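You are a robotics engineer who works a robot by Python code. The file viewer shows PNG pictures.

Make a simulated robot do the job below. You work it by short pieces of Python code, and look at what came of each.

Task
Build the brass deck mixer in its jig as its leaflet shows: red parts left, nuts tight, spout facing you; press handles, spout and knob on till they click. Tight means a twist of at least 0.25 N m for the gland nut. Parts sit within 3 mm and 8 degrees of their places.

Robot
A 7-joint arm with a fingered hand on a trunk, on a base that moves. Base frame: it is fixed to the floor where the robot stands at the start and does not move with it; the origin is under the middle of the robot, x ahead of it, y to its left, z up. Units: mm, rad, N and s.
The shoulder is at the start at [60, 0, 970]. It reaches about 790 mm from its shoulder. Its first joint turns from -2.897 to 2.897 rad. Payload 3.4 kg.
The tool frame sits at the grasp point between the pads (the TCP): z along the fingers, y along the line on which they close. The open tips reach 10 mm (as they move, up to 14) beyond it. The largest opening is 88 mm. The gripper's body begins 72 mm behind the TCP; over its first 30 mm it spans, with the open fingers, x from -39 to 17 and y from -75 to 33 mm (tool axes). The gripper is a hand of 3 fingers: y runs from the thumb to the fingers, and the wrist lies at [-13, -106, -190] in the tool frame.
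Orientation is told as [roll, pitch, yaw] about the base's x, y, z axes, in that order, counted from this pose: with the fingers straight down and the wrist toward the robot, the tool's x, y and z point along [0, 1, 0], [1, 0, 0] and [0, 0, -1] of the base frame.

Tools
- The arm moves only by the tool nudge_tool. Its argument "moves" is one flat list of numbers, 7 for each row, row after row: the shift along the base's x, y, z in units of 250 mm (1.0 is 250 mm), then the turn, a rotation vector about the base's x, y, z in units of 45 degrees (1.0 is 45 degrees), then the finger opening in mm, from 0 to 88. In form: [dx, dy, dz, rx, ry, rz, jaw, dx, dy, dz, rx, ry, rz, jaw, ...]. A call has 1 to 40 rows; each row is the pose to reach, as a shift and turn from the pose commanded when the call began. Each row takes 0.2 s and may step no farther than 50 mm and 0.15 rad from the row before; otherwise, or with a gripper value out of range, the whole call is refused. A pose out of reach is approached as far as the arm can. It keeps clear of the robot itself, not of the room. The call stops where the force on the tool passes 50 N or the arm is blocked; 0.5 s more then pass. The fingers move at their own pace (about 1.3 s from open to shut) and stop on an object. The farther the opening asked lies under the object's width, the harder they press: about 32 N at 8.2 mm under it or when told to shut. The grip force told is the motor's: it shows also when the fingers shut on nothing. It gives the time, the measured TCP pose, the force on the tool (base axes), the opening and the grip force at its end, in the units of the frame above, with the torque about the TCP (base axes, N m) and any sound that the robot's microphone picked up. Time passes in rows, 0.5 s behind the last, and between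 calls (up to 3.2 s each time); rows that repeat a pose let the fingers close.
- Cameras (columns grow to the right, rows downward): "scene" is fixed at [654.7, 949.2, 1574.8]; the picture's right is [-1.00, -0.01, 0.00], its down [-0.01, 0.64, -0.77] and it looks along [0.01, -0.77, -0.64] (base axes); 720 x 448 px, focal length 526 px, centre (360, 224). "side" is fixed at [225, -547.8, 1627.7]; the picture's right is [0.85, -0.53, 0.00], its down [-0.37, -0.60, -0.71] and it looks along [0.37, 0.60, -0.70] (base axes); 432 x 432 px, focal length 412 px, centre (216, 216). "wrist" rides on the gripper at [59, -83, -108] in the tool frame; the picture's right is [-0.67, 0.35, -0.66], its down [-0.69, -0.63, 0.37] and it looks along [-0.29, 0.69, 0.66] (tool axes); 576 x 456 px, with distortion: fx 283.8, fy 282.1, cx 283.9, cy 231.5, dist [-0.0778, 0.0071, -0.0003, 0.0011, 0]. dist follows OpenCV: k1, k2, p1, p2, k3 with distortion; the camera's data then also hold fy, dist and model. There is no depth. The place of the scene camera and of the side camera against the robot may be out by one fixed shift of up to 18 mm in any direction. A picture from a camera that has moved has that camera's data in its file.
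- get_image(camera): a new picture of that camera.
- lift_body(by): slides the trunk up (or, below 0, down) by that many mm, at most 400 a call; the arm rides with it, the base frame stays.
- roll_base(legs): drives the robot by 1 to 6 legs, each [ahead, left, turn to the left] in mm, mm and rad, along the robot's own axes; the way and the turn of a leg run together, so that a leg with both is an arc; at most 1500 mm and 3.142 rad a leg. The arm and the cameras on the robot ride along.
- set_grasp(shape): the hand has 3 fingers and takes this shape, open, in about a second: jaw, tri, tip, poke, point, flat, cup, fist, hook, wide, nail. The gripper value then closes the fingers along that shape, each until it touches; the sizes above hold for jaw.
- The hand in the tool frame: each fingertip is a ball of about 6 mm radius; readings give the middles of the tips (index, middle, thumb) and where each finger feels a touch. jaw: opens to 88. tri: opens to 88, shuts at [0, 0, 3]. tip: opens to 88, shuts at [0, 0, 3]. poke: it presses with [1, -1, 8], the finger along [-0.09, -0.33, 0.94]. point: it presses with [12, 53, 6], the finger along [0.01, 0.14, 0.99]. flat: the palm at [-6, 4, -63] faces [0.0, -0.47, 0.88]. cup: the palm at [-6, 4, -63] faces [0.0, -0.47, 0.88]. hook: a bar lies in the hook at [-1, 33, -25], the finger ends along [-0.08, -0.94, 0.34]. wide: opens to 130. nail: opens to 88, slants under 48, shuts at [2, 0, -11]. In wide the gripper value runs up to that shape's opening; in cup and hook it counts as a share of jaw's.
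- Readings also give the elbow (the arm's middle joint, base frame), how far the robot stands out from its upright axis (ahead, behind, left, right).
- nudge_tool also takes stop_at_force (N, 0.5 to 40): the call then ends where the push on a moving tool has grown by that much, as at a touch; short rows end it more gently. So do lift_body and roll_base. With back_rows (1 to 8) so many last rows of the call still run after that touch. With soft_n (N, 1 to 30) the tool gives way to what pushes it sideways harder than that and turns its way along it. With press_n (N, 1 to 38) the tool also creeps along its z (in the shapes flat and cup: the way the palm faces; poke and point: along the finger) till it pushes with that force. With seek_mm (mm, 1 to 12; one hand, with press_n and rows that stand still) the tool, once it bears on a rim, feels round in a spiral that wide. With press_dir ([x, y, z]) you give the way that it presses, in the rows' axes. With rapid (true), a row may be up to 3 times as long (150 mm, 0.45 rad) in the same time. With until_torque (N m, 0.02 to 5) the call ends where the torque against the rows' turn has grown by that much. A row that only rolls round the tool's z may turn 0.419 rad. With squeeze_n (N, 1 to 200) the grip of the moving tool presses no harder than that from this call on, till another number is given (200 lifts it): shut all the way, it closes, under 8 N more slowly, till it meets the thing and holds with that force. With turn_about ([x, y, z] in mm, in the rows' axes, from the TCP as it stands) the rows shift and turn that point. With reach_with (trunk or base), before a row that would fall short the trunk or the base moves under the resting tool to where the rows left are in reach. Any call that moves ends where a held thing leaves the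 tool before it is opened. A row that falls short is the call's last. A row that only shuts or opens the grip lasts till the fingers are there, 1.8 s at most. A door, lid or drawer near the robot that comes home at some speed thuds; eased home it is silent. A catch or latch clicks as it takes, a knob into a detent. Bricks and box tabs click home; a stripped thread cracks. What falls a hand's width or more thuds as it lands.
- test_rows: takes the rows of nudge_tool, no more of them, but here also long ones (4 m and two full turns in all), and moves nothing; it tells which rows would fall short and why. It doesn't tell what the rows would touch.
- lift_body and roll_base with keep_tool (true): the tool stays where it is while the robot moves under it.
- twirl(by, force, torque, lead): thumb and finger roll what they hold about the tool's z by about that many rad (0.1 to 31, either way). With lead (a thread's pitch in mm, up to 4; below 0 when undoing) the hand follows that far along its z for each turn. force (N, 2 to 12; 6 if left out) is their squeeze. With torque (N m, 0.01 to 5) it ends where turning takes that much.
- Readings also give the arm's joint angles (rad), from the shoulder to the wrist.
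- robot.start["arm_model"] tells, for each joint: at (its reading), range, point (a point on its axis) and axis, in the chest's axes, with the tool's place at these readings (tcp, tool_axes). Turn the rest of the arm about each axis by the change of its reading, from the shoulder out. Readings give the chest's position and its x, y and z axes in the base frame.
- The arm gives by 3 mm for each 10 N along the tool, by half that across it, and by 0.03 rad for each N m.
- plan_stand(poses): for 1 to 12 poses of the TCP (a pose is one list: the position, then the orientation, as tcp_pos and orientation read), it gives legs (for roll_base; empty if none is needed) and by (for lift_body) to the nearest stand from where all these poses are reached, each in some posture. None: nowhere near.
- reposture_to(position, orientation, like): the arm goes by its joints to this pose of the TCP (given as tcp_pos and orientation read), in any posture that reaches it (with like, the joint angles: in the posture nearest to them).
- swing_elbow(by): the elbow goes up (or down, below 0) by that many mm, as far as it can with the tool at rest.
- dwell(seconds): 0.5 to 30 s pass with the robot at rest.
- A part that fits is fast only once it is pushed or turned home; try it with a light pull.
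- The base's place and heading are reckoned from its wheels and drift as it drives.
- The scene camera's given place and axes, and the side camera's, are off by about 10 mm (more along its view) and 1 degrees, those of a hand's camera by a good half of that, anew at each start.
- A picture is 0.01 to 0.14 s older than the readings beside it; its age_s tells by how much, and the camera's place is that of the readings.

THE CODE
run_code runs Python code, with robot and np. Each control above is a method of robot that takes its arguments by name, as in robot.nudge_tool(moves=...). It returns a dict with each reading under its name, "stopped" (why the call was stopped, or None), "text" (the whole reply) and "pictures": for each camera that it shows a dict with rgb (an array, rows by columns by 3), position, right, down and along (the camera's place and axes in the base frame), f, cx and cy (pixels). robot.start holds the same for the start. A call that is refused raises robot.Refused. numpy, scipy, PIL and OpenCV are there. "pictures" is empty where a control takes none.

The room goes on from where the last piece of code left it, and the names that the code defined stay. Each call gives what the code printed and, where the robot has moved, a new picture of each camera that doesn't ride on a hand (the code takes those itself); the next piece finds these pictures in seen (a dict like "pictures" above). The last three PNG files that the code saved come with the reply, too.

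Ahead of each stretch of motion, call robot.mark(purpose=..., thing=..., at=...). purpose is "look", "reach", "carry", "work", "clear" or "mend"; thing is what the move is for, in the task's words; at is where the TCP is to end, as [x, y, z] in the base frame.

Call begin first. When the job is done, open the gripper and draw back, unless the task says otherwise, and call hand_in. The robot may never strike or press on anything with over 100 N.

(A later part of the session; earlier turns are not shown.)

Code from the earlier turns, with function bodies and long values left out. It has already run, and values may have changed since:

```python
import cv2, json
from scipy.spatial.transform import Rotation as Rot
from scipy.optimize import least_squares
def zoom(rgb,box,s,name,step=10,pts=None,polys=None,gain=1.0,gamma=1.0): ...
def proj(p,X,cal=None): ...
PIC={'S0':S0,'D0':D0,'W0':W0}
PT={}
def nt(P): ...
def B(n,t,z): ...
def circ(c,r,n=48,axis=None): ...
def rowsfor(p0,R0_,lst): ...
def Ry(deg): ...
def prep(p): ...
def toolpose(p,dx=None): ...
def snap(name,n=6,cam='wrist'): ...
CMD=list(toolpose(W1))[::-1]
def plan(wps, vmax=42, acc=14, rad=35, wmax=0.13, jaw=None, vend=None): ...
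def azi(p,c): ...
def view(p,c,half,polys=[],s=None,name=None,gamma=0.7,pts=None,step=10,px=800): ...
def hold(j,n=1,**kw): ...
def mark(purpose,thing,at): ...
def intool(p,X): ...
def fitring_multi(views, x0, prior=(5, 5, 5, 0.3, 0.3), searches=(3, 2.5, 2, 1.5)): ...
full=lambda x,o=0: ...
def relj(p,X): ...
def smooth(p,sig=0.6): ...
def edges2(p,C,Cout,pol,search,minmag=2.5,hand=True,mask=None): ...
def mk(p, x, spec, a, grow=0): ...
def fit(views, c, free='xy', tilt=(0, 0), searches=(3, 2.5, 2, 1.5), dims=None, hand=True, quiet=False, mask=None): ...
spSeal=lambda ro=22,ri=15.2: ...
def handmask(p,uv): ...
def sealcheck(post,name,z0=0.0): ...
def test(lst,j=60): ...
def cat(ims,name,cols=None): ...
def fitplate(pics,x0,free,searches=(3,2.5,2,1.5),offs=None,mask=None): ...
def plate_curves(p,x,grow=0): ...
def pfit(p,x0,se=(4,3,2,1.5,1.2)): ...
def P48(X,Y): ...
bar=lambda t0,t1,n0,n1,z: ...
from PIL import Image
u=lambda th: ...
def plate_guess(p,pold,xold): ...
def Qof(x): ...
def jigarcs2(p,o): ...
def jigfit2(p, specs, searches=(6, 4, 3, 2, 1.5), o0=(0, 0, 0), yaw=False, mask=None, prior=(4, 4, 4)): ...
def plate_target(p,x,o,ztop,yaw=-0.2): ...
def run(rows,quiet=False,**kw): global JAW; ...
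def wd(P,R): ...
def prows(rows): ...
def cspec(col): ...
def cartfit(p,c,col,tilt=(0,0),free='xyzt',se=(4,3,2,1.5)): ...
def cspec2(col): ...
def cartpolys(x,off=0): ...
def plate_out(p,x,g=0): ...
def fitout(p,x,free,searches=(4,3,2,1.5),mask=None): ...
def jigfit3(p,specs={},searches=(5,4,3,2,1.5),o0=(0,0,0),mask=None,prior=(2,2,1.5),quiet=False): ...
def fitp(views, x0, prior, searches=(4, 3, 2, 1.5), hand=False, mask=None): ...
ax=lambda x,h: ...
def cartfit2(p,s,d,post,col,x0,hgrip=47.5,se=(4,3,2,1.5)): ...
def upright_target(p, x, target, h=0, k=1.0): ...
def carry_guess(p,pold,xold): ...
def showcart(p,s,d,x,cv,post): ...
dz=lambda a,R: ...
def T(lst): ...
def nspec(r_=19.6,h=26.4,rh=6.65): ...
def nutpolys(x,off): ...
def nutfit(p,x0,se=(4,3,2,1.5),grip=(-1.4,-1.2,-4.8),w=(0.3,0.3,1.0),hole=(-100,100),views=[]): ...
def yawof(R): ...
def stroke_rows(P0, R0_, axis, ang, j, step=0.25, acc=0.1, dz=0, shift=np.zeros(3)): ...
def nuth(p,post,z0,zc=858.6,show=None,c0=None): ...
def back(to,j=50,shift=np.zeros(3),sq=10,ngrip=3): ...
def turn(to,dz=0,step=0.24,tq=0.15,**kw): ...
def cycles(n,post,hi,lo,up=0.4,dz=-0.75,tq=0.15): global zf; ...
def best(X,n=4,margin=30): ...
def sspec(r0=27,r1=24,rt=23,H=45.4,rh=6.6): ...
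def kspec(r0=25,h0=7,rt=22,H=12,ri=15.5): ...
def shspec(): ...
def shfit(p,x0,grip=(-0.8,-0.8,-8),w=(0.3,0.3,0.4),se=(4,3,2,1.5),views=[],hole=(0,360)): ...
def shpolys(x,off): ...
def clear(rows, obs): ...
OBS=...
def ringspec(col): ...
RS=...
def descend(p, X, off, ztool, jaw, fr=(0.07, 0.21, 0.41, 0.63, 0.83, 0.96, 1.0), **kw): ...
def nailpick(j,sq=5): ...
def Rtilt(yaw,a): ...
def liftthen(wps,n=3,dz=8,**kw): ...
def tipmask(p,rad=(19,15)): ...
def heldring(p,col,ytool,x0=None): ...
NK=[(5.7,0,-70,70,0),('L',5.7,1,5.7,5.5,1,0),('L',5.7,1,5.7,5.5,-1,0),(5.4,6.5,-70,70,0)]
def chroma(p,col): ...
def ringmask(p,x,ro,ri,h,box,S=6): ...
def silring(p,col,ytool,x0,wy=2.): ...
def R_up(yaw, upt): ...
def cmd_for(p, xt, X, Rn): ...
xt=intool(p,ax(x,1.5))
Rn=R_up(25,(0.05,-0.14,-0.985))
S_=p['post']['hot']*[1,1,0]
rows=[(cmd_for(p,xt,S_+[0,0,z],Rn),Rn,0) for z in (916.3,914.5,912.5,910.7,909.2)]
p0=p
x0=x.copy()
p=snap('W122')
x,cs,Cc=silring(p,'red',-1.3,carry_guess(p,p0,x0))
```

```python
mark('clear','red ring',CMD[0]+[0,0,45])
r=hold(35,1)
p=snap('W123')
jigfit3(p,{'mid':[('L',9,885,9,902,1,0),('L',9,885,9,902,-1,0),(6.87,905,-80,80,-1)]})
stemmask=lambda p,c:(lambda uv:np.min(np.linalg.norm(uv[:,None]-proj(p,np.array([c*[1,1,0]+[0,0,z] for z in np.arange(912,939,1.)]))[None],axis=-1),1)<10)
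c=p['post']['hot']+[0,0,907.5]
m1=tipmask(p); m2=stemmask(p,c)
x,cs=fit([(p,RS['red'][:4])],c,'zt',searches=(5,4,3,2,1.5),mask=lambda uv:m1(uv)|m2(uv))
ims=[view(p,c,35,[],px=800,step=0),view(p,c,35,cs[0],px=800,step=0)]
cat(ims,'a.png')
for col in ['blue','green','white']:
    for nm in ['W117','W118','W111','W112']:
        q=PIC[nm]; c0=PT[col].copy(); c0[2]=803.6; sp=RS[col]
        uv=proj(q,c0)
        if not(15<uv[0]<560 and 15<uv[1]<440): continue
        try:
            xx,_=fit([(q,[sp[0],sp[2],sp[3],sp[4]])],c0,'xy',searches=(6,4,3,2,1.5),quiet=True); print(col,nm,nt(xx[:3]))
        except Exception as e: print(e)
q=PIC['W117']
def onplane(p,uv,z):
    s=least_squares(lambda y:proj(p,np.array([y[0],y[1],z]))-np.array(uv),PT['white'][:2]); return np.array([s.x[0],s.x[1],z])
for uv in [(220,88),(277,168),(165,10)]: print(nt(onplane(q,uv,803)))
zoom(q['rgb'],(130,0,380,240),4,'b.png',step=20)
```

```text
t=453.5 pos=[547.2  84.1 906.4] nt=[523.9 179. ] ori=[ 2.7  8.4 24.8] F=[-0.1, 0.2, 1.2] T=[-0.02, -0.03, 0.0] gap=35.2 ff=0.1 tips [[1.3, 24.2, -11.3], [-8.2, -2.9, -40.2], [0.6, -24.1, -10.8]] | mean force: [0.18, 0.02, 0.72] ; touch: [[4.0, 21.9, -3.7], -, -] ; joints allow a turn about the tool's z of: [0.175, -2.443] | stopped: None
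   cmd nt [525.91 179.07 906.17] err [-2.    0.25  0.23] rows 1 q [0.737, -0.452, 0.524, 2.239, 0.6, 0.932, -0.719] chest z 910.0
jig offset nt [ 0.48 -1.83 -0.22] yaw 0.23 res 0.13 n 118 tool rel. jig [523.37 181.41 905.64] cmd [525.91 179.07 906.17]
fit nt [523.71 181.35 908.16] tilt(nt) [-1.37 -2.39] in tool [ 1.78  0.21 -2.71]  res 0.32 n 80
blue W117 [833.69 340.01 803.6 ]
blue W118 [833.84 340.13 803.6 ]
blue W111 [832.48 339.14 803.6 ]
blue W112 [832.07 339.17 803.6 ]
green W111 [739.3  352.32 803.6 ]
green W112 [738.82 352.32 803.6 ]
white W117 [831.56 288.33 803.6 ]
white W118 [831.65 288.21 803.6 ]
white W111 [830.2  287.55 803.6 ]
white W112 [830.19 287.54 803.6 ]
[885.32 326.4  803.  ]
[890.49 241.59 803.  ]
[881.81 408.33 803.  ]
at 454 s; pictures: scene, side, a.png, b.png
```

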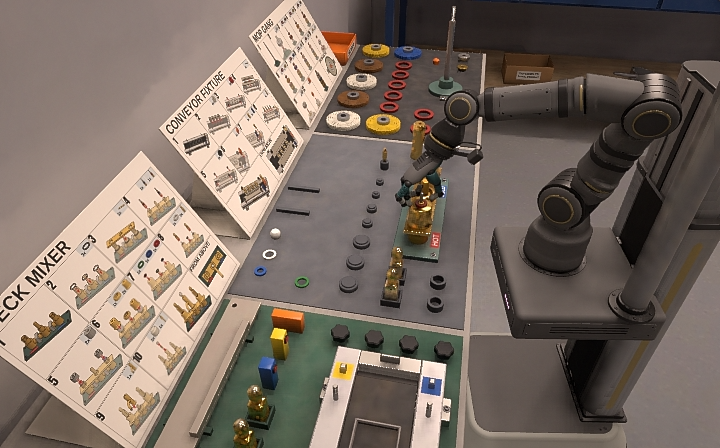

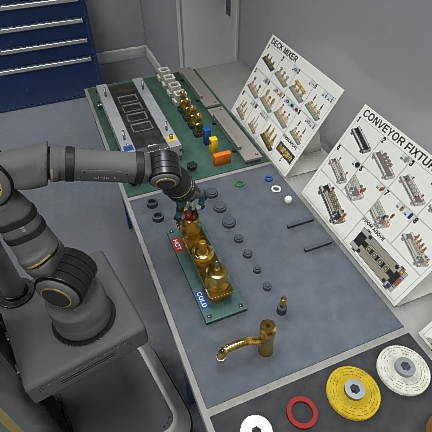

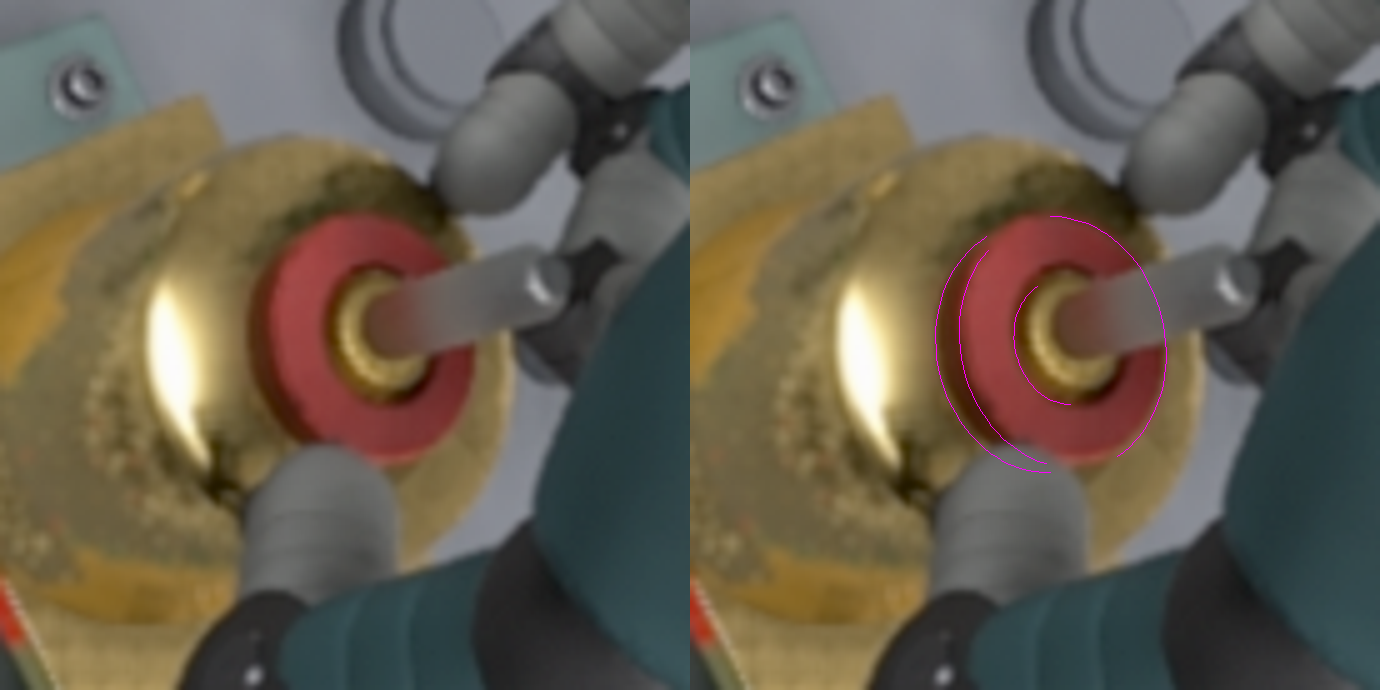

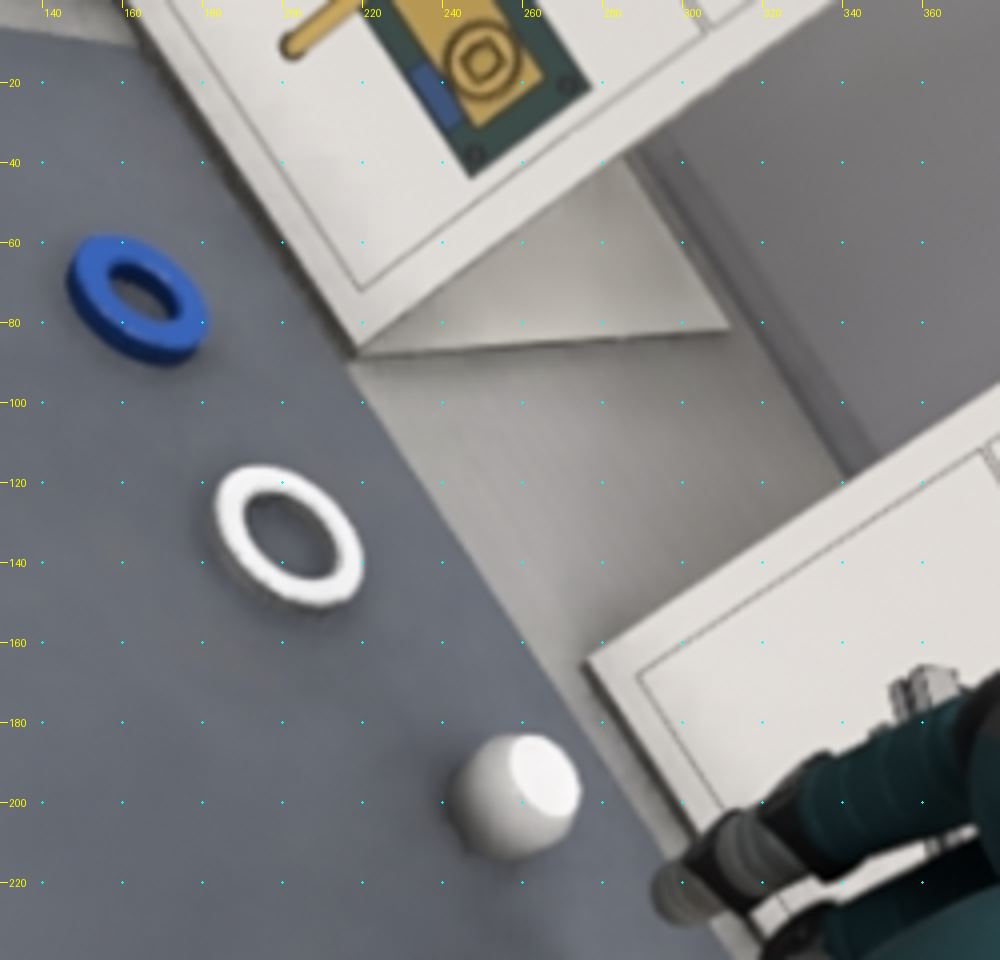

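```python
def onvert(p,uv,tt):
    s=least_squares(lambda y:proj(p,B(y[0],tt,y[1]))-np.array(uv),[900,850]); return s.x
for uv in [(220,86),(280,42),(336,2)]: print(onvert(PIC['W117'],uv,326))
BR=B(833.3,339.8,803.6); Rb=Ry(22)
hov=BR-Rb@np.array([1.5,-0.5,0])+[0,0,25]
P0=CMD[0].copy()
rows=plan([(P0+[0,0,58],R_up(25,(0.04,-0.07,-1)),20),(B(680,250,945),Ry(23),70),(hov,Rb)],jaw=35)
prows(rows)
print(robot.test_rows(moves=rowsfor(CMD[0],CMD[1],rows+[(hov-[0,0,30],Rb,35)]))['text'].split('\nfingertips')[0])
OBS.update({'h1':(555,363,16,890),'h2':(555,303,16,890)})
clear(rows,{k:OBS[k] for k in ['h1','h2']})
```

```text
[882.37 806.29]
[915.05 858.41]
[942.8  905.22]
[525.9 179.1 916.5] yaw 25.2 j 35 wd 241
[525.9 179.1 941.4] yaw 25.1 j 35 wd 235
[547.2 188.9 961.5] yaw 24.8 j 35 wd 249
[583.8 205.7 957. ] yaw 24.3 j 35 wd 284
[620.5 222.6 952.4] yaw 23.8 j 35 wd 319
[656.4 239.7 944.6] yaw 23.3 j 35 wd 354
[690.6 257.1 931.3] yaw 22.9 j 35 wd 389
[722.3 274.3 912.8] yaw 22.7 j 35 wd 425
[751.9 291.3 890.8] yaw 22.5 j 35 wd 458
[781.3 308.2 868.6] yaw 22.3 j 35 wd 491
[808.7 323.9 847.9] yaw 22.2 j 35 wd 522
[826.8 334.3 834.3] yaw 22.0 j 35 wd 542
[834.3 338.6 828.6] yaw 22.0 j 35 wd 551
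every row is in reach
   clearance h1 119 (9, array([  74., -100.,  -97.]))
   clearance h2 74 (0, array([20., 40., 10.]))
at 454 s; pictures: scene, side
```

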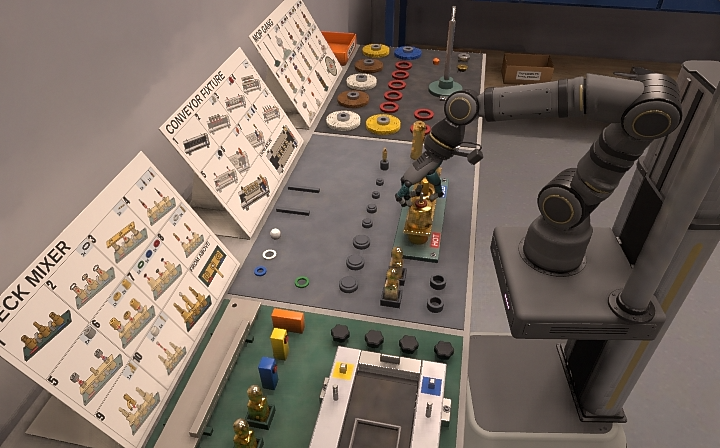

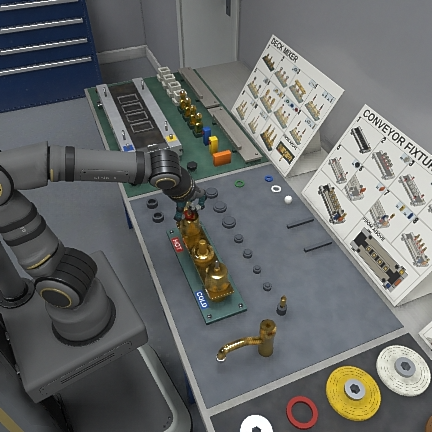

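```python
hov=BR-Rb@np.array([1.5,-0.5,0])+[0,0,12]
rows=plan([(P0+[0,0,58],R_up(25,(0.04,-0.07,-1)),20),(B(690,255,945),Ry(23),70),(hov+B(-8,-4,22),Rb,20),(hov,Rb)],jaw=35)
mark('reach','blue ring',BR)
r=run(rows)
p=snap('W124')
x,cs=fit([(p,RS['blue'])],BR,'xy',searches=(6,4,3,2,1.5))
x2,cs2=fit([(p,RS['blue'])],x[:3],'xyz')
cat([Image.fromarray(p['rgb']),view(p,x[:3],25,cs[0],px=456,step=0)],'a.png')
```

```text
t=457.6 pos=[880.8 186.  812.4] nt=[834.4 337.9] ori=[ 0.   0.1 21.5] F=[0.0, 0.1, 0.9] T=[-0.01, 0.03, -0.02] gap=35.5 ff=0.0 tips [[1.3, 24.2, -11.3], [-8.2, -2.9, -40.2], [-0.2, -24.1, -10.5]] | joints allow a turn about the tool's z of: [0.524, -0.349] | stopped: None
   cmd nt [834.33 338.6  815.6 ] err [-0.05 -0.69 -3.2 ] rows 13 q [0.061, 1.063, 0.599, 0.733, -0.627, 0.812, 0.18] chest z 907.8
fit nt [832.54 338.35 803.6 ]  in tool [ 1.37 -0.69  9.08]  res 0.12 n 170
fit nt [832.4  338.38 803.77]  in tool [ 1.45 -0.81  8.92]  res 0.13 n 173
at 458 s; pictures: scene, side, a.png
```

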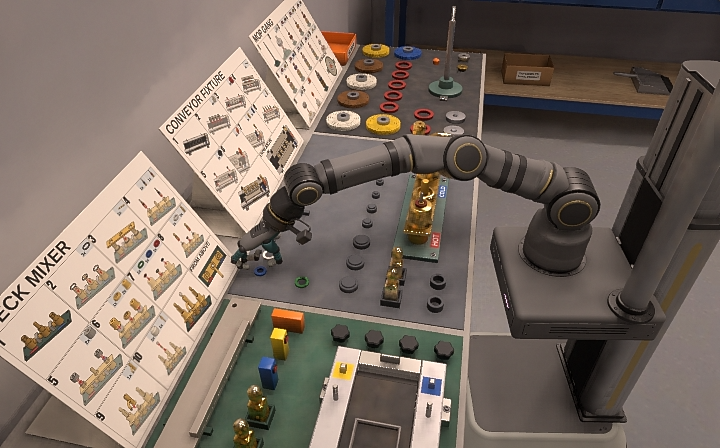

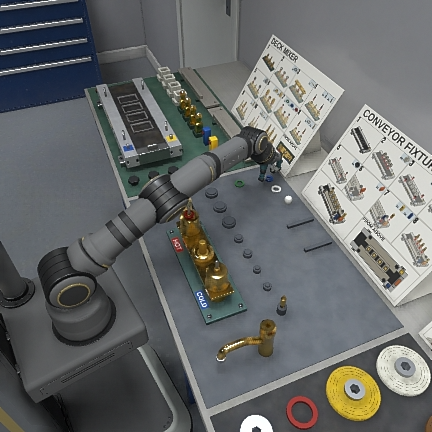

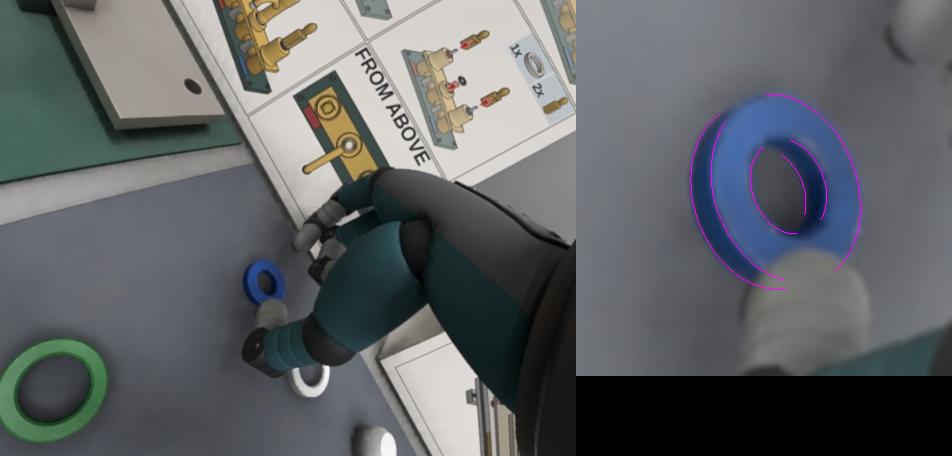

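```python
r=descend(p,x[:3],(1.3,-0.5),0.0,35,fr=(0.4,0.8,1.0))
p=snap('W125'); x,cs=fit([(p,RS['blue'])],x[:3],'xy',searches=(4,3,2,1.5))
e=intool(p,x[:3])
if abs(e[0]-1.3)<1.3 and abs(e[1])<2.5:
    r=nailpick(35)
    p=snap('W126')
    x,cs=fit([(p,RS['blue'])],x[:3],'xyzt',searches=(5,4,3,2,1.5),mask=tipmask(p))
cat([view(p,x[:3],35,cs[0],px=700,step=0)],'a.png')
```

```text
t=458.6 pos=[879.4 187.5 805. ] nt=[832.8 339.1] ori=[ 0.   0.1 21.5] F=[-0.3, 1.0, -0.5] T=[0.0, -0.01, 0.03] gap=35.5 ff=0.1 tips [[1.3, 24.2, -11.3], [-8.2, -2.9, -40.2], [-0.2, -24.1, -10.5]] | joints allow a turn about the tool's z of: [0.698, -0.349] | stopped: None
   cmd nt [834.12 338.59 806.52] err [-1.24  0.78 -1.52] rows 3 q [0.061, 1.065, 0.59, 0.754, -0.63, 0.789, 0.192] chest z 907.8
fit nt [832.22 338.43 803.6 ]  in tool [-0.88 -0.14  1.42]  res 0.25 n 164
at 459 s; pictures: scene, side, a.png
```

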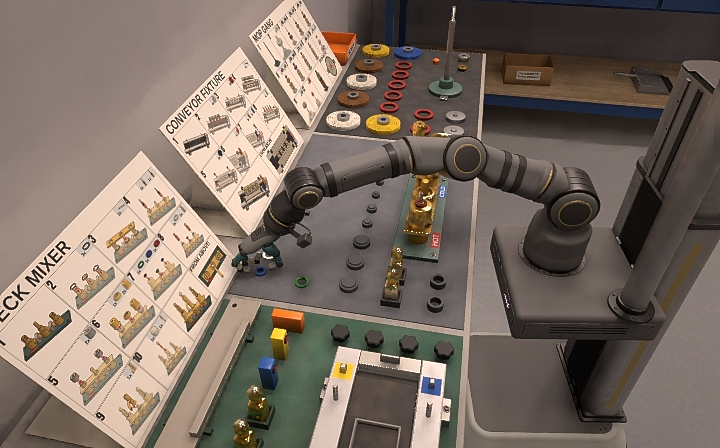

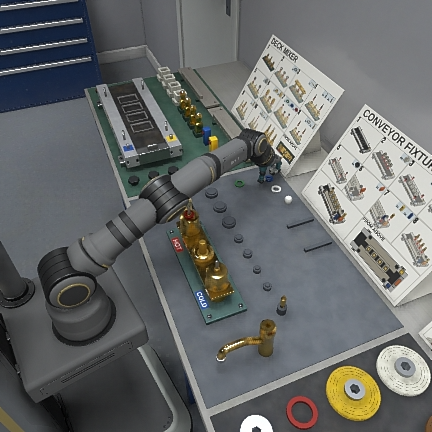

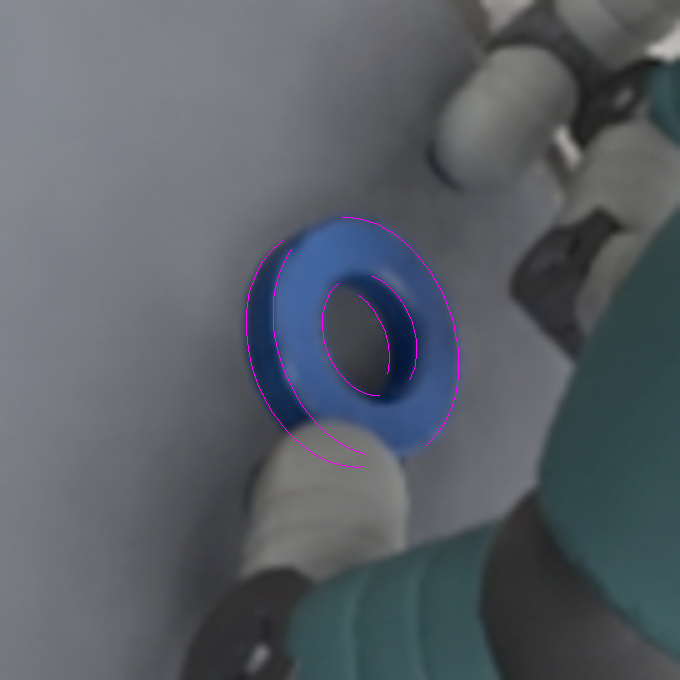

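```python
CMD[0]=CMD[0]-CMD[1][:,0]*1.2
r=hold(35,5,press_n=3)
p=snap('W126'); x,cs=fit([(p,RS['blue'])],x[:3],'xyz',searches=(4,3,2,1.5))
e=intool(p,x[:3])
if abs(e[0]-1.3)<1.6:
    r=hold(0,1,press_n=3,squeeze_n=5)
    p=snap('W127')
    x,cs=fit([(p,RS['blue'])],x[:3],'xyzt',searches=(5,4,3,2,1.5),mask=tipmask(p))
cat([view(p,x[:3],35,cs[0],px=700,step=0)],'a.png')
```

```text
t=460.1 pos=[879.  188.1 799. ] nt=[832.3 339.7] ori=[ 0.   0.1 21.6] F=[0.2, 0.4, 0.1] T=[0.01, 0.0, 0.0] gap=35.5 ff=0.0 tips [[1.3, 24.2, -11.3], [-8.2, -2.9, -40.2], [-0.2, -24.1, -10.5]] | mean force: [0.21, -0.1, -0.08] ; touch: [[3.2, 21.0, -4.4], -, -] ; joints allow a turn about the tool's z of: [0.698, -0.349] | stopped: None
   cmd nt [832.26 339.66 799.  ] err [0. 0. 0.] rows 5 q [0.065, 1.066, 0.585, 0.771, -0.632, 0.77, 0.199] chest z 907.8
fit nt [831.92 339.17 804.37]  in tool [-0.36 -0.42 -5.55]  res 0.13 n 165
at 460 s; pictures: scene, side, a.png
```

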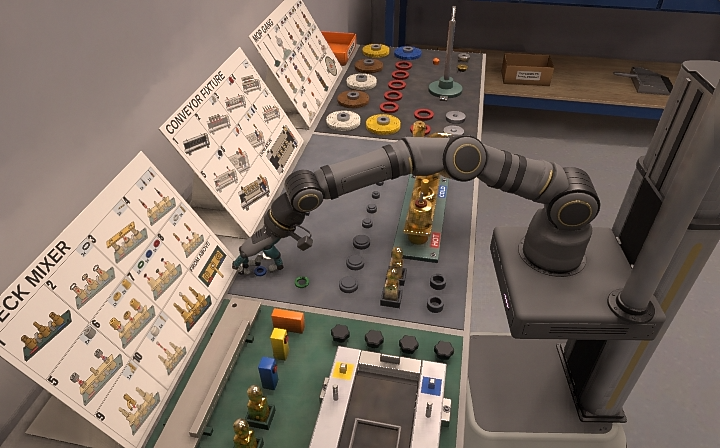

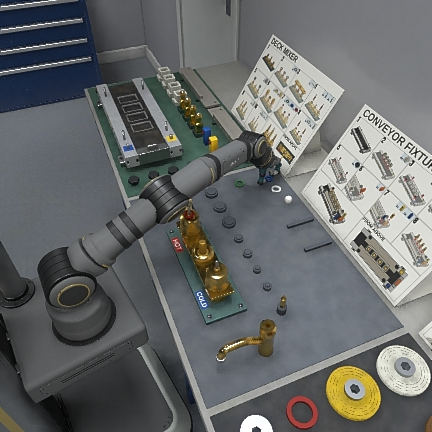

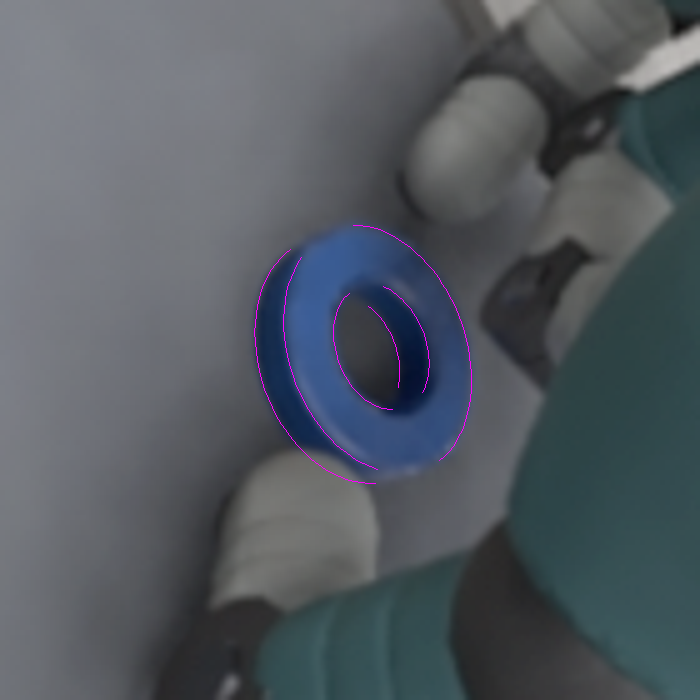

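```python
CMD[0]=CMD[0]-CMD[1][:,0]*1.2
r=hold(0,1,press_n=3,squeeze_n=5)
p=snap('W127')
x,cs,Cc=silring(p,'blue',-1,x)
cat([view(p,x[:3],35,cs,px=700,step=0)],'a.png')
CS=B(523.0,3.2,938)
Rc=R_up(10,(0.13,-0.08,-0.985)); off=np.array([1.8,-0.7,-4])
tgt=CS+[0,0,9]-Rc@off
rows=liftthen([(CMD[0]+B(-20,-8,70),CMD[1],30),(B(600,75,965),R_up(12,(0.1,-0.05,-1)),60),(tgt,Rc)],vmax=38,acc=10)
prows(rows); print(robot.test_rows(moves=rowsfor(CMD[0],CMD[1],rows))['text'].split('\nfingertips')[0]); clear(rows,{k:OBS[k] for k in ['hotstem','h2','spout']})
```

```text
t=461.8 pos=[878.8 188.  798.7] nt=[832.1 339.5] ori=[ 0.   0.1 21.6] F=[-0.8, -0.7, 2.0] T=[0.01, 0.01, -0.03] gap=20.7 ff=4.8 tips [[2.2, 16.2, -10.8], [-8.1, -3.7, -46.1], [1.7, -16.9, -12.8]] | touch: [[1.4, 12.1, -9.4], -, [1.1, -12.3, -8.5]] ; joints allow a turn about the tool's z of: [0.698, -0.349] | stopped: None
   cmd nt [832.08 339.53 798.7 ] err [0. 0. 0.] rows 1 q [0.065, 1.066, 0.585, 0.771, -0.632, 0.77, 0.199] chest z 907.8
sil cost [np.float64(26.2), np.float64(26.2), np.float64(26.3), np.float64(26.3), np.float64(26.5)] nt [830.57 339.83 805.83] tilt(nt) [ 0.25 -1.22] bottom in tool [ 0.83 -1.26 -7.32] top [  0.74  -1.28 -11.32] axis in tool [-0.02 -0.   -1.  ]
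[832.1 339.5 806.7] yaw 22.0 j 0 wd 550
[832.1 339.5 814.7] yaw 22.0 j 0 wd 550
[832.1 339.5 822.7] yaw 22.0 j 0 wd 550
[828.7 338.2 830.6] yaw 22.0 j 0 wd 546
[820.5 334.6 848.6] yaw 22.0 j 0 wd 537
[804.2 321.1 870.3] yaw 22.0 j 0 wd 517
[781.1 294.  882.8] yaw 20.5 j 0 wd 488
[757.8 265.9 893.3] yaw 19.5 j 0 wd 458
[734.6 237.8 903.9] yaw 18.4 j 0 wd 430
[711.3 209.6 914.5] yaw 17.3 j 0 wd 403
[688.1 181.5 925. ] yaw 16.2 j 0 wd 377
[664.8 153.4 935.6] yaw 15.1 j 0 wd 354
[641.5 125.3 946.1] yaw 14.1 j 0 wd 332
[617.7  97.1 954.9] yaw 12.7 j 0 wd 313
[592.2  69.2 957.9] yaw 11.9 j 0 wd 296
[565.7  42.4 954.8] yaw 11.3 j 0 wd 282
[544.   21.5 948.7] yaw 10.8 j 0 wd 273
[529.7   7.9 944.5] yaw 10.4 j 0 wd 269
[523.6   2.  942.8] yaw 10.3 j 0 wd 267
every row is in reach
   clearance hotstem 83 (12, array([ 20., -57., -22.]))
   clearance h2 125 (7, array([  74., -100.,  -97.]))
   clearance spout 129 (18, array([-24.,  40.,  10.]))
at 462 s; pictures: scene, side, a.png
```

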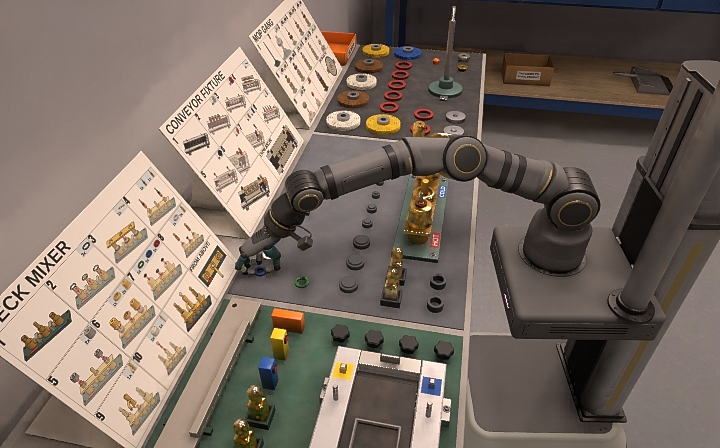

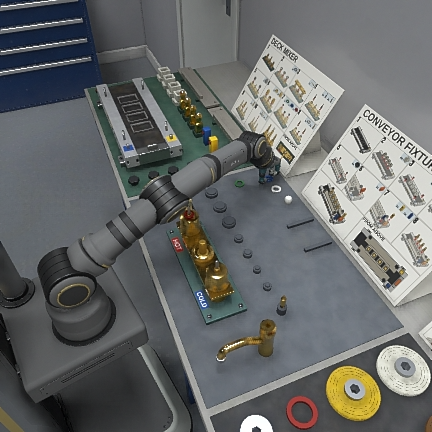

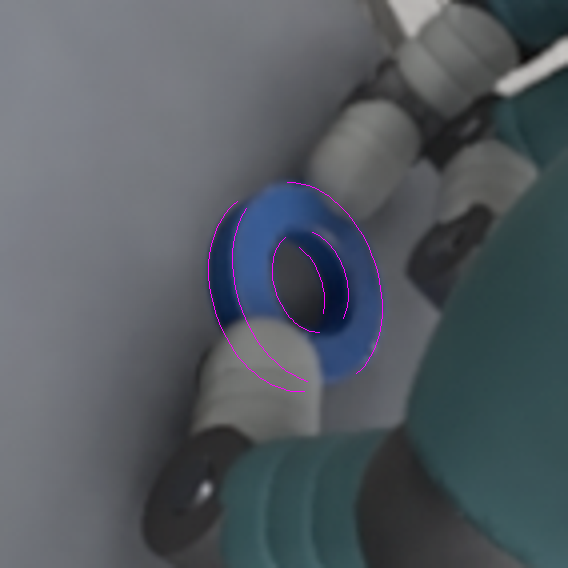

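```python
mark('carry','blue ring',CS+[0,0,-33])
r=run(rows)
p=snap('W128')
def touches(r):
    import re
    l=[l for l in r['text'].split('\n') if l.startswith('touch')]
    return [np.array([float(v) for v in m.split(',')]) for m in re.findall(r'\[([-\d., ]+)\]',l[0])] if l else []
tc=touches(r); ym=np.mean([t_[1] for t_ in tc]); print(ym)
R,t=toolpose(p); rv=np.cross([0,0,1],-R[:,2])
x,cs,Cc=silring(p,'blue',ym,np.array(list(t+R@off)+list(rv[:2])))
jigfit3(p,{'mid':[('L',9,885,9,902,1,0),('L',9,885,9,902,-1,0),(6.87,905,-80,80,-1)]}); print(nt(p['post']['cold']))
xn,cn=fit([(p,NK)],p['post']['cold']+[0,0,907.5],'xy',mask=tipmask(p))
cat([Image.fromarray(p['rgb']),view(p,x[:3]-[0,0,10],35,cs+cn[0]+[circ(p['post']['cold']+[0,0,938],3.45)],px=900,step=0)],'a.png')
```

```text
t=466.8 pos=[516.1 -89.5 941.2] nt=[523.8   2.6] ori=[ 7.3  4.9 10. ] F=[0.6, -0.3, 0.3] T=[-0.02, -0.01, -0.01] gap=19.6 ff=5.3 tips [[2.7, 15.6, -10.7], [-7.2, -1.8, -46.8], [0.8, -17.1, -11.6]] | touch: [[0.7, 11.3, -9.1], -, [-1.2, -13.1, -5.3]] ; joints allow a turn about the tool's z of: [2.793, -1.92] | stopped: None
   cmd nt [523.58   2.02 942.76] err [ 0.31  0.53 -1.56] rows 19 q [1.257, -0.325, 0.391, 2.08, 0.681, 1.141, -1.035] chest z 909.2
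-0.8999999999999995
sil cost [np.float64(30.2), np.float64(30.2), np.float64(30.3), np.float64(30.4), np.float64(30.4)] nt [524.58   0.98 945.17] tilt(nt) [-3.21 -1.89] bottom in tool [-1.09  0.14 -4.36] top [-0.67 -0.44 -8.3 ] axis in tool [ 0.1  -0.15 -0.98]
jig offset nt [ 0.3  -0.69  0.54] yaw 0.12 res 0.23 n 129 tool rel. jig [523.51   3.19 940.47] cmd [523.58   2.02 942.76]
[523.45   2.48   0.54]
fit nt [522.75   2.67 908.04]  in tool [-3.83  1.77 32.72]  res 0.37 n 78
at 467 s; pictures: scene, side, a.png
```

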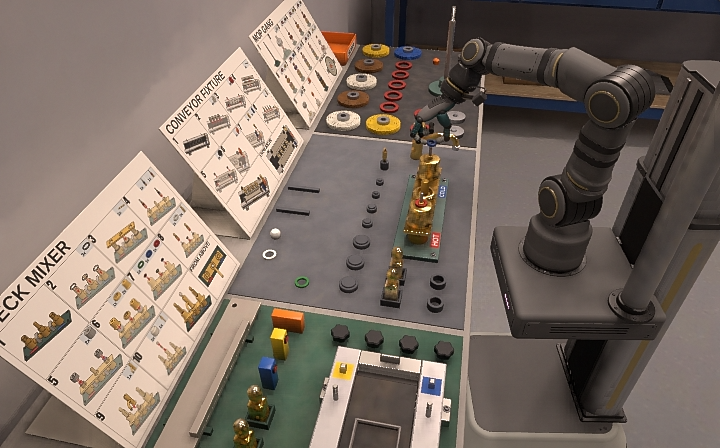

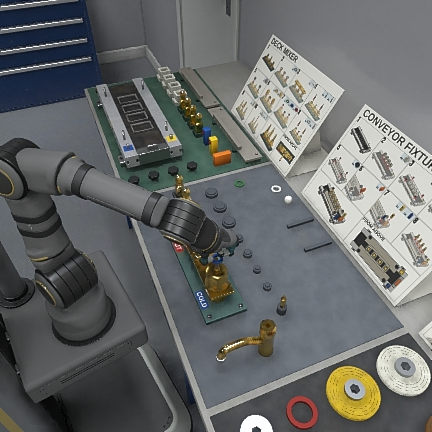

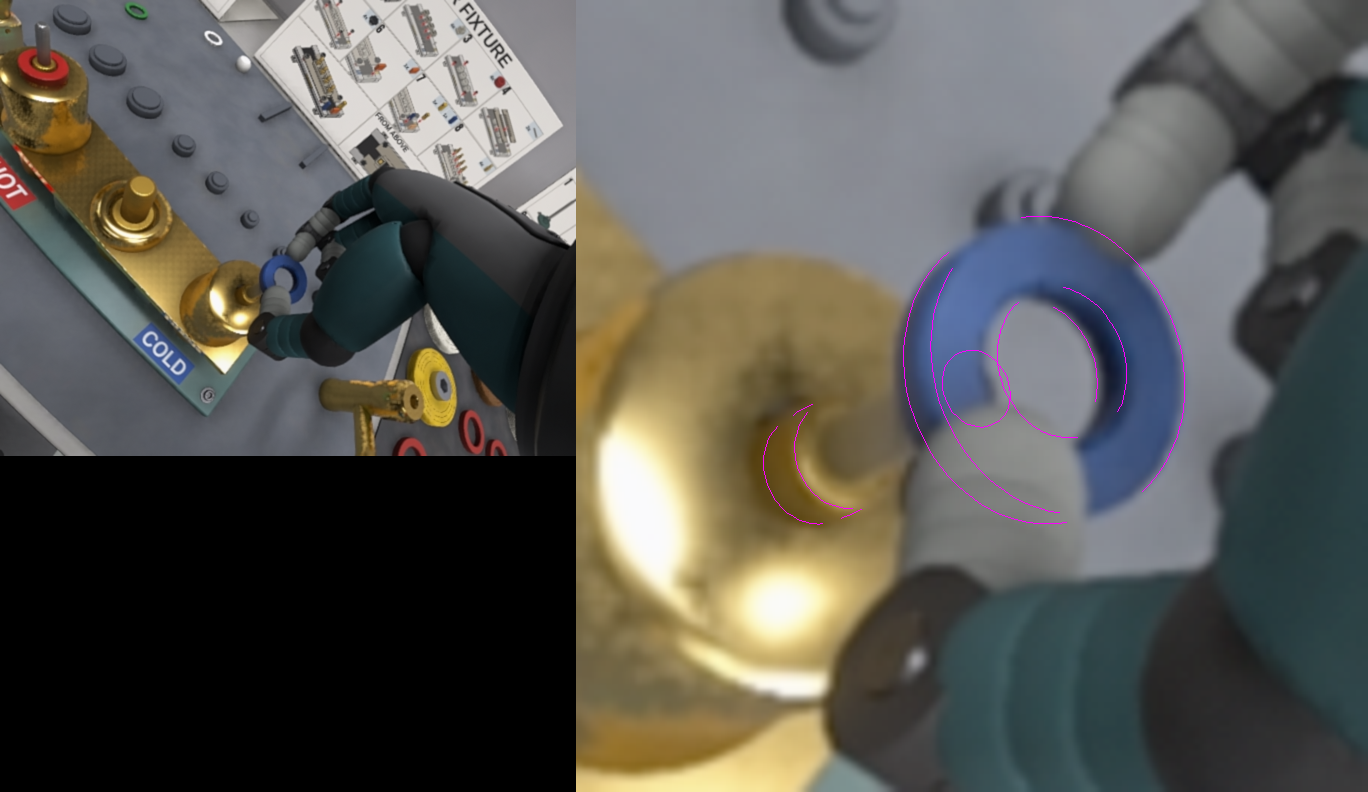

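```python
xt=intool(p,ax(x,2)); Rn=R_up(10,(0.21,-0.13,-0.97))
S_=B(523.1,2.6,0)
rows=plan([(cmd_for(p,xt,S_+[0,0,944],Rn),Rn,2),(cmd_for(p,xt,S_+[0,0,919.5],Rn),Rn)],vmax=7,acc=3,wmax=0.06)
r=run(rows,stop_at_force=2.5)
p0=p; x0=x.copy()
p=snap('W129')
jigfit3(p,{'mid':[('L',9,885,9,902,1,0),('L',9,885,9,902,-1,0),(6.87,905,-80,80,-1)]}); print(nt(p['post']['cold']))
ym=np.mean([t_[1] for t_ in touches(r)])
m1=tipmask(p); m2=stemmask(p,p['post']['cold'])
x,cs=fitp([(p,RS['blue'][:4])],carry_guess(p,p0,x0),lambda y:np.array([(intool(p,ax(y,4))[1]-ym)*2]),searches=(4,3,2,1.5),hand=True,mask=lambda uv:m1(uv)|m2(uv))
print('carried',nt(carry_guess(p,p0,x0)[:3]))
cat([view(p,x[:3],35,[],px=900,step=0),view(p,x[:3],35,cs[0]+[circ(p['post']['cold']+[0,0,z],r_) for r_,z in ((5.7,914),(3.45,938))],px=900,step=0)],'a.png')
```

```text
t=468.7 pos=[514.6 -88.2 913.4] nt=[522.1   3.6] ori=[12.1  7.6 10.5] F=[-0.1, 0.2, 0.9] T=[0.01, -0.02, -0.02] gap=18.9 ff=4.4 tips [[2.0, 15.0, -10.1], [-7.2, -1.8, -46.8], [2.0, -17.4, -11.5]] | touch: [[2.1, 12.1, -8.9], -, [-1.5, -13.1, -5.5]] ; joints allow a turn about the tool's z of: [2.793, -1.92] | stopped: None
   cmd nt [521.82   4.14 915.27] err [ 0.18 -0.57 -1.87] rows 6 q [1.248, -0.239, 0.396, 2.096, 0.667, 1.133, -1.023] chest z 909.2
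jig offset nt [ 0.42 -1.13 -0.07] yaw 0.09 res 0.22 n 129 tool rel. jig [521.75   5.33 914.03] cmd [521.82   4.14 915.27]
[523.52   2.05  -0.07]
fitp nt [522.81   3.1  917.82] tilt(nt) [ 2.83 -4.3 ] in tool [-0.37 -0.08 -4.05] res 0.17 n 49 prior [0.09]
carried [523.19   2.39 917.95]
at 469 s; pictures: scene, side, a.png
```

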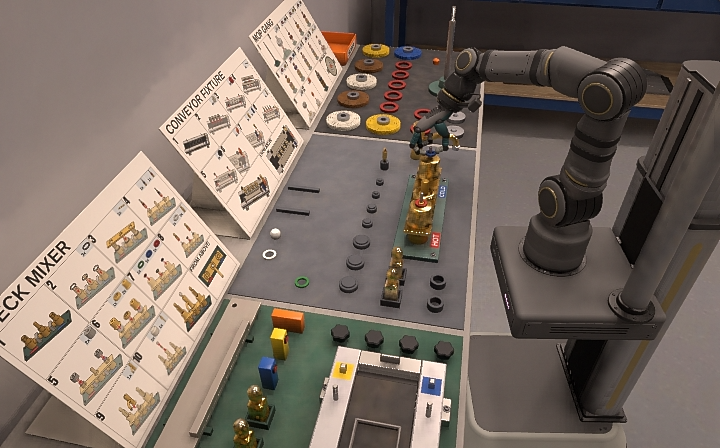

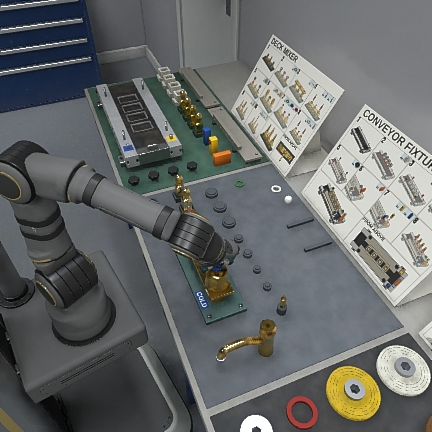

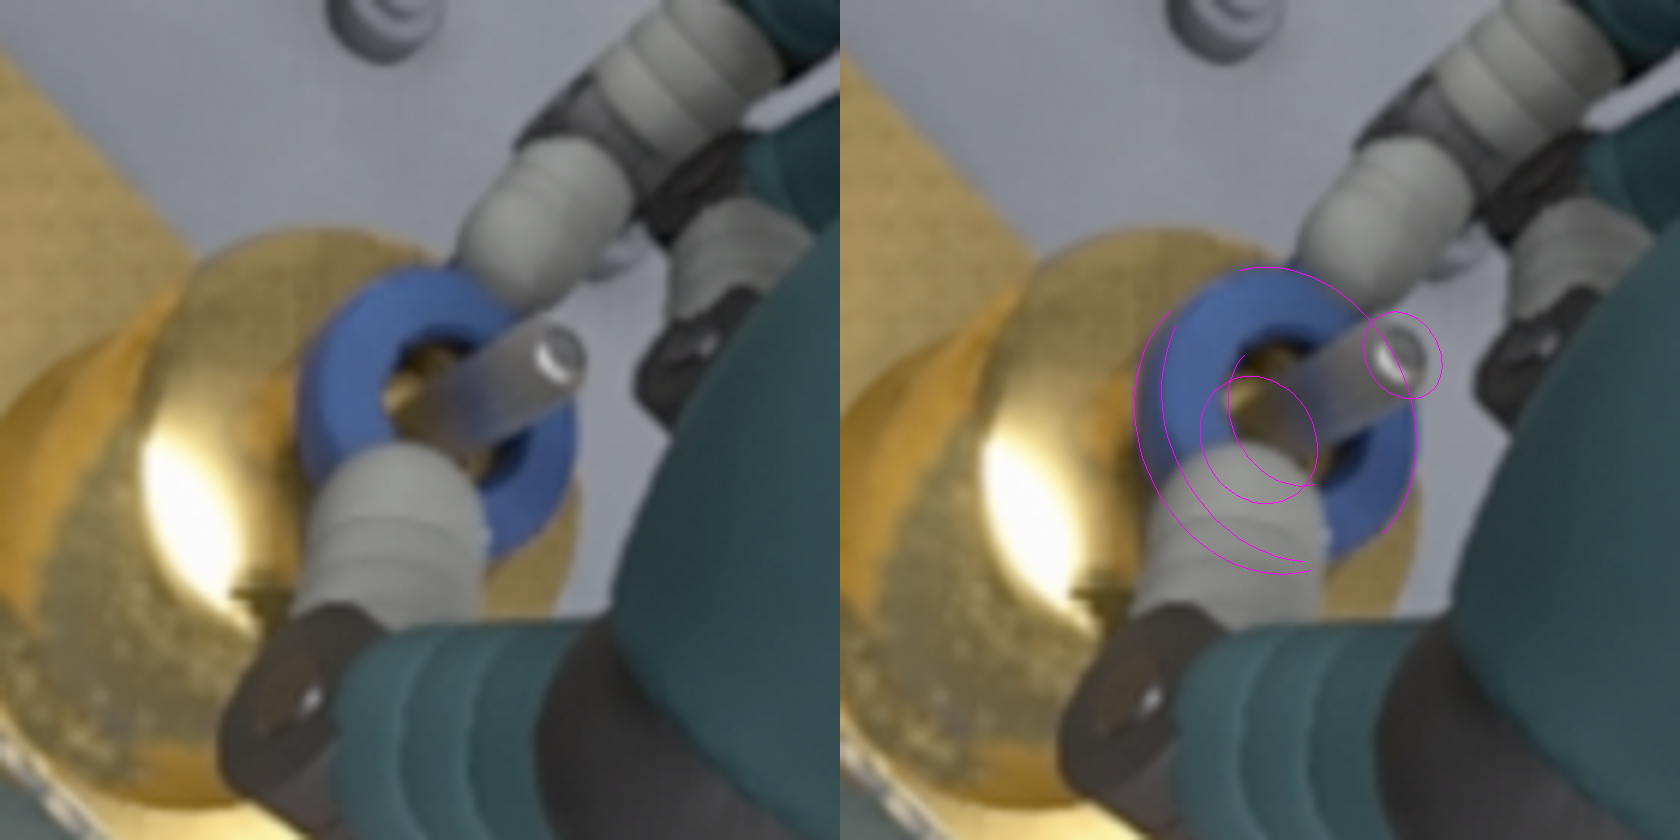

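```python
P0=CMD[0].copy()+B(0.2,-0.4,0)
r=run([(P0-[0,0,d],CMD[1],0) for d in (2.5,5,7,9,10.5)],stop_at_force=2.5)
p0=p; x0=x.copy()
p=snap('W130')
jigfit3(p,{'mid':[('L',9,885,9,902,1,0),('L',9,885,9,902,-1,0),(6.87,905,-80,80,-1)]}); print(nt(p['post']['cold']))
ym=np.mean([t_[1] for t_ in touches(r)])
m1=tipmask(p); m2=stemmask(p,p['post']['cold'])
x,cs=fitp([(p,RS['blue'][:4])],carry_guess(p,p0,x0),lambda y:np.array([(intool(p,ax(y,4))[1]-ym)*2]),searches=(4,3,2,1.5),hand=True,mask=lambda uv:m1(uv)|m2(uv))
print('carried',nt(carry_guess(p,p0,x0)[:3]))
cat([view(p,x[:3],35,[],px=900,step=0),view(p,x[:3],35,cs[0]+[circ(p['post']['cold']+[0,0,z],r_) for r_,z in ((5.7,914),(3.45,938))],px=900,step=0)],'a.png')
```

```text
t=470.0 pos=[515.4 -89.4 904.8] nt=[523.1   2.6] ori=[12.1  7.4 10.5] F=[-0.1, -0.4, 1.6] T=[-0.02, 0.01, 0.01] gap=19.0 ff=4.8 tips [[1.9, 15.5, -9.6], [-7.2, -1.8, -46.8], [2.0, -17.4, -11.5]] | touch: [[0.9, 13.3, -8.2], -, [-1.4, -12.7, -5.6]] ; joints allow a turn about the tool's z of: [2.793, -2.094] | stopped: None
   cmd nt [522.02   3.74 904.77] err [ 0.85 -1.34  0.03] rows 5 q [1.243, -0.229, 0.394, 2.121, 0.674, 1.103, -1.044] chest z 909.2
jig offset nt [ 0.63 -0.96  0.99] yaw 0.02 res 0.13 n 126 tool rel. jig [521.57   4.55 903.88] cmd [522.02   3.74 904.77]
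[523.62   2.21   0.99]
fitp nt [524.02   2.02 907.83] tilt(nt) [-3.37 -1.68] in tool [-1.17  1.12 -3.46] res 0.12 n 56 prior [0.1]
carried [522.83   2.47 908.73]
at 470 s; pictures: scene, side, a.png
```

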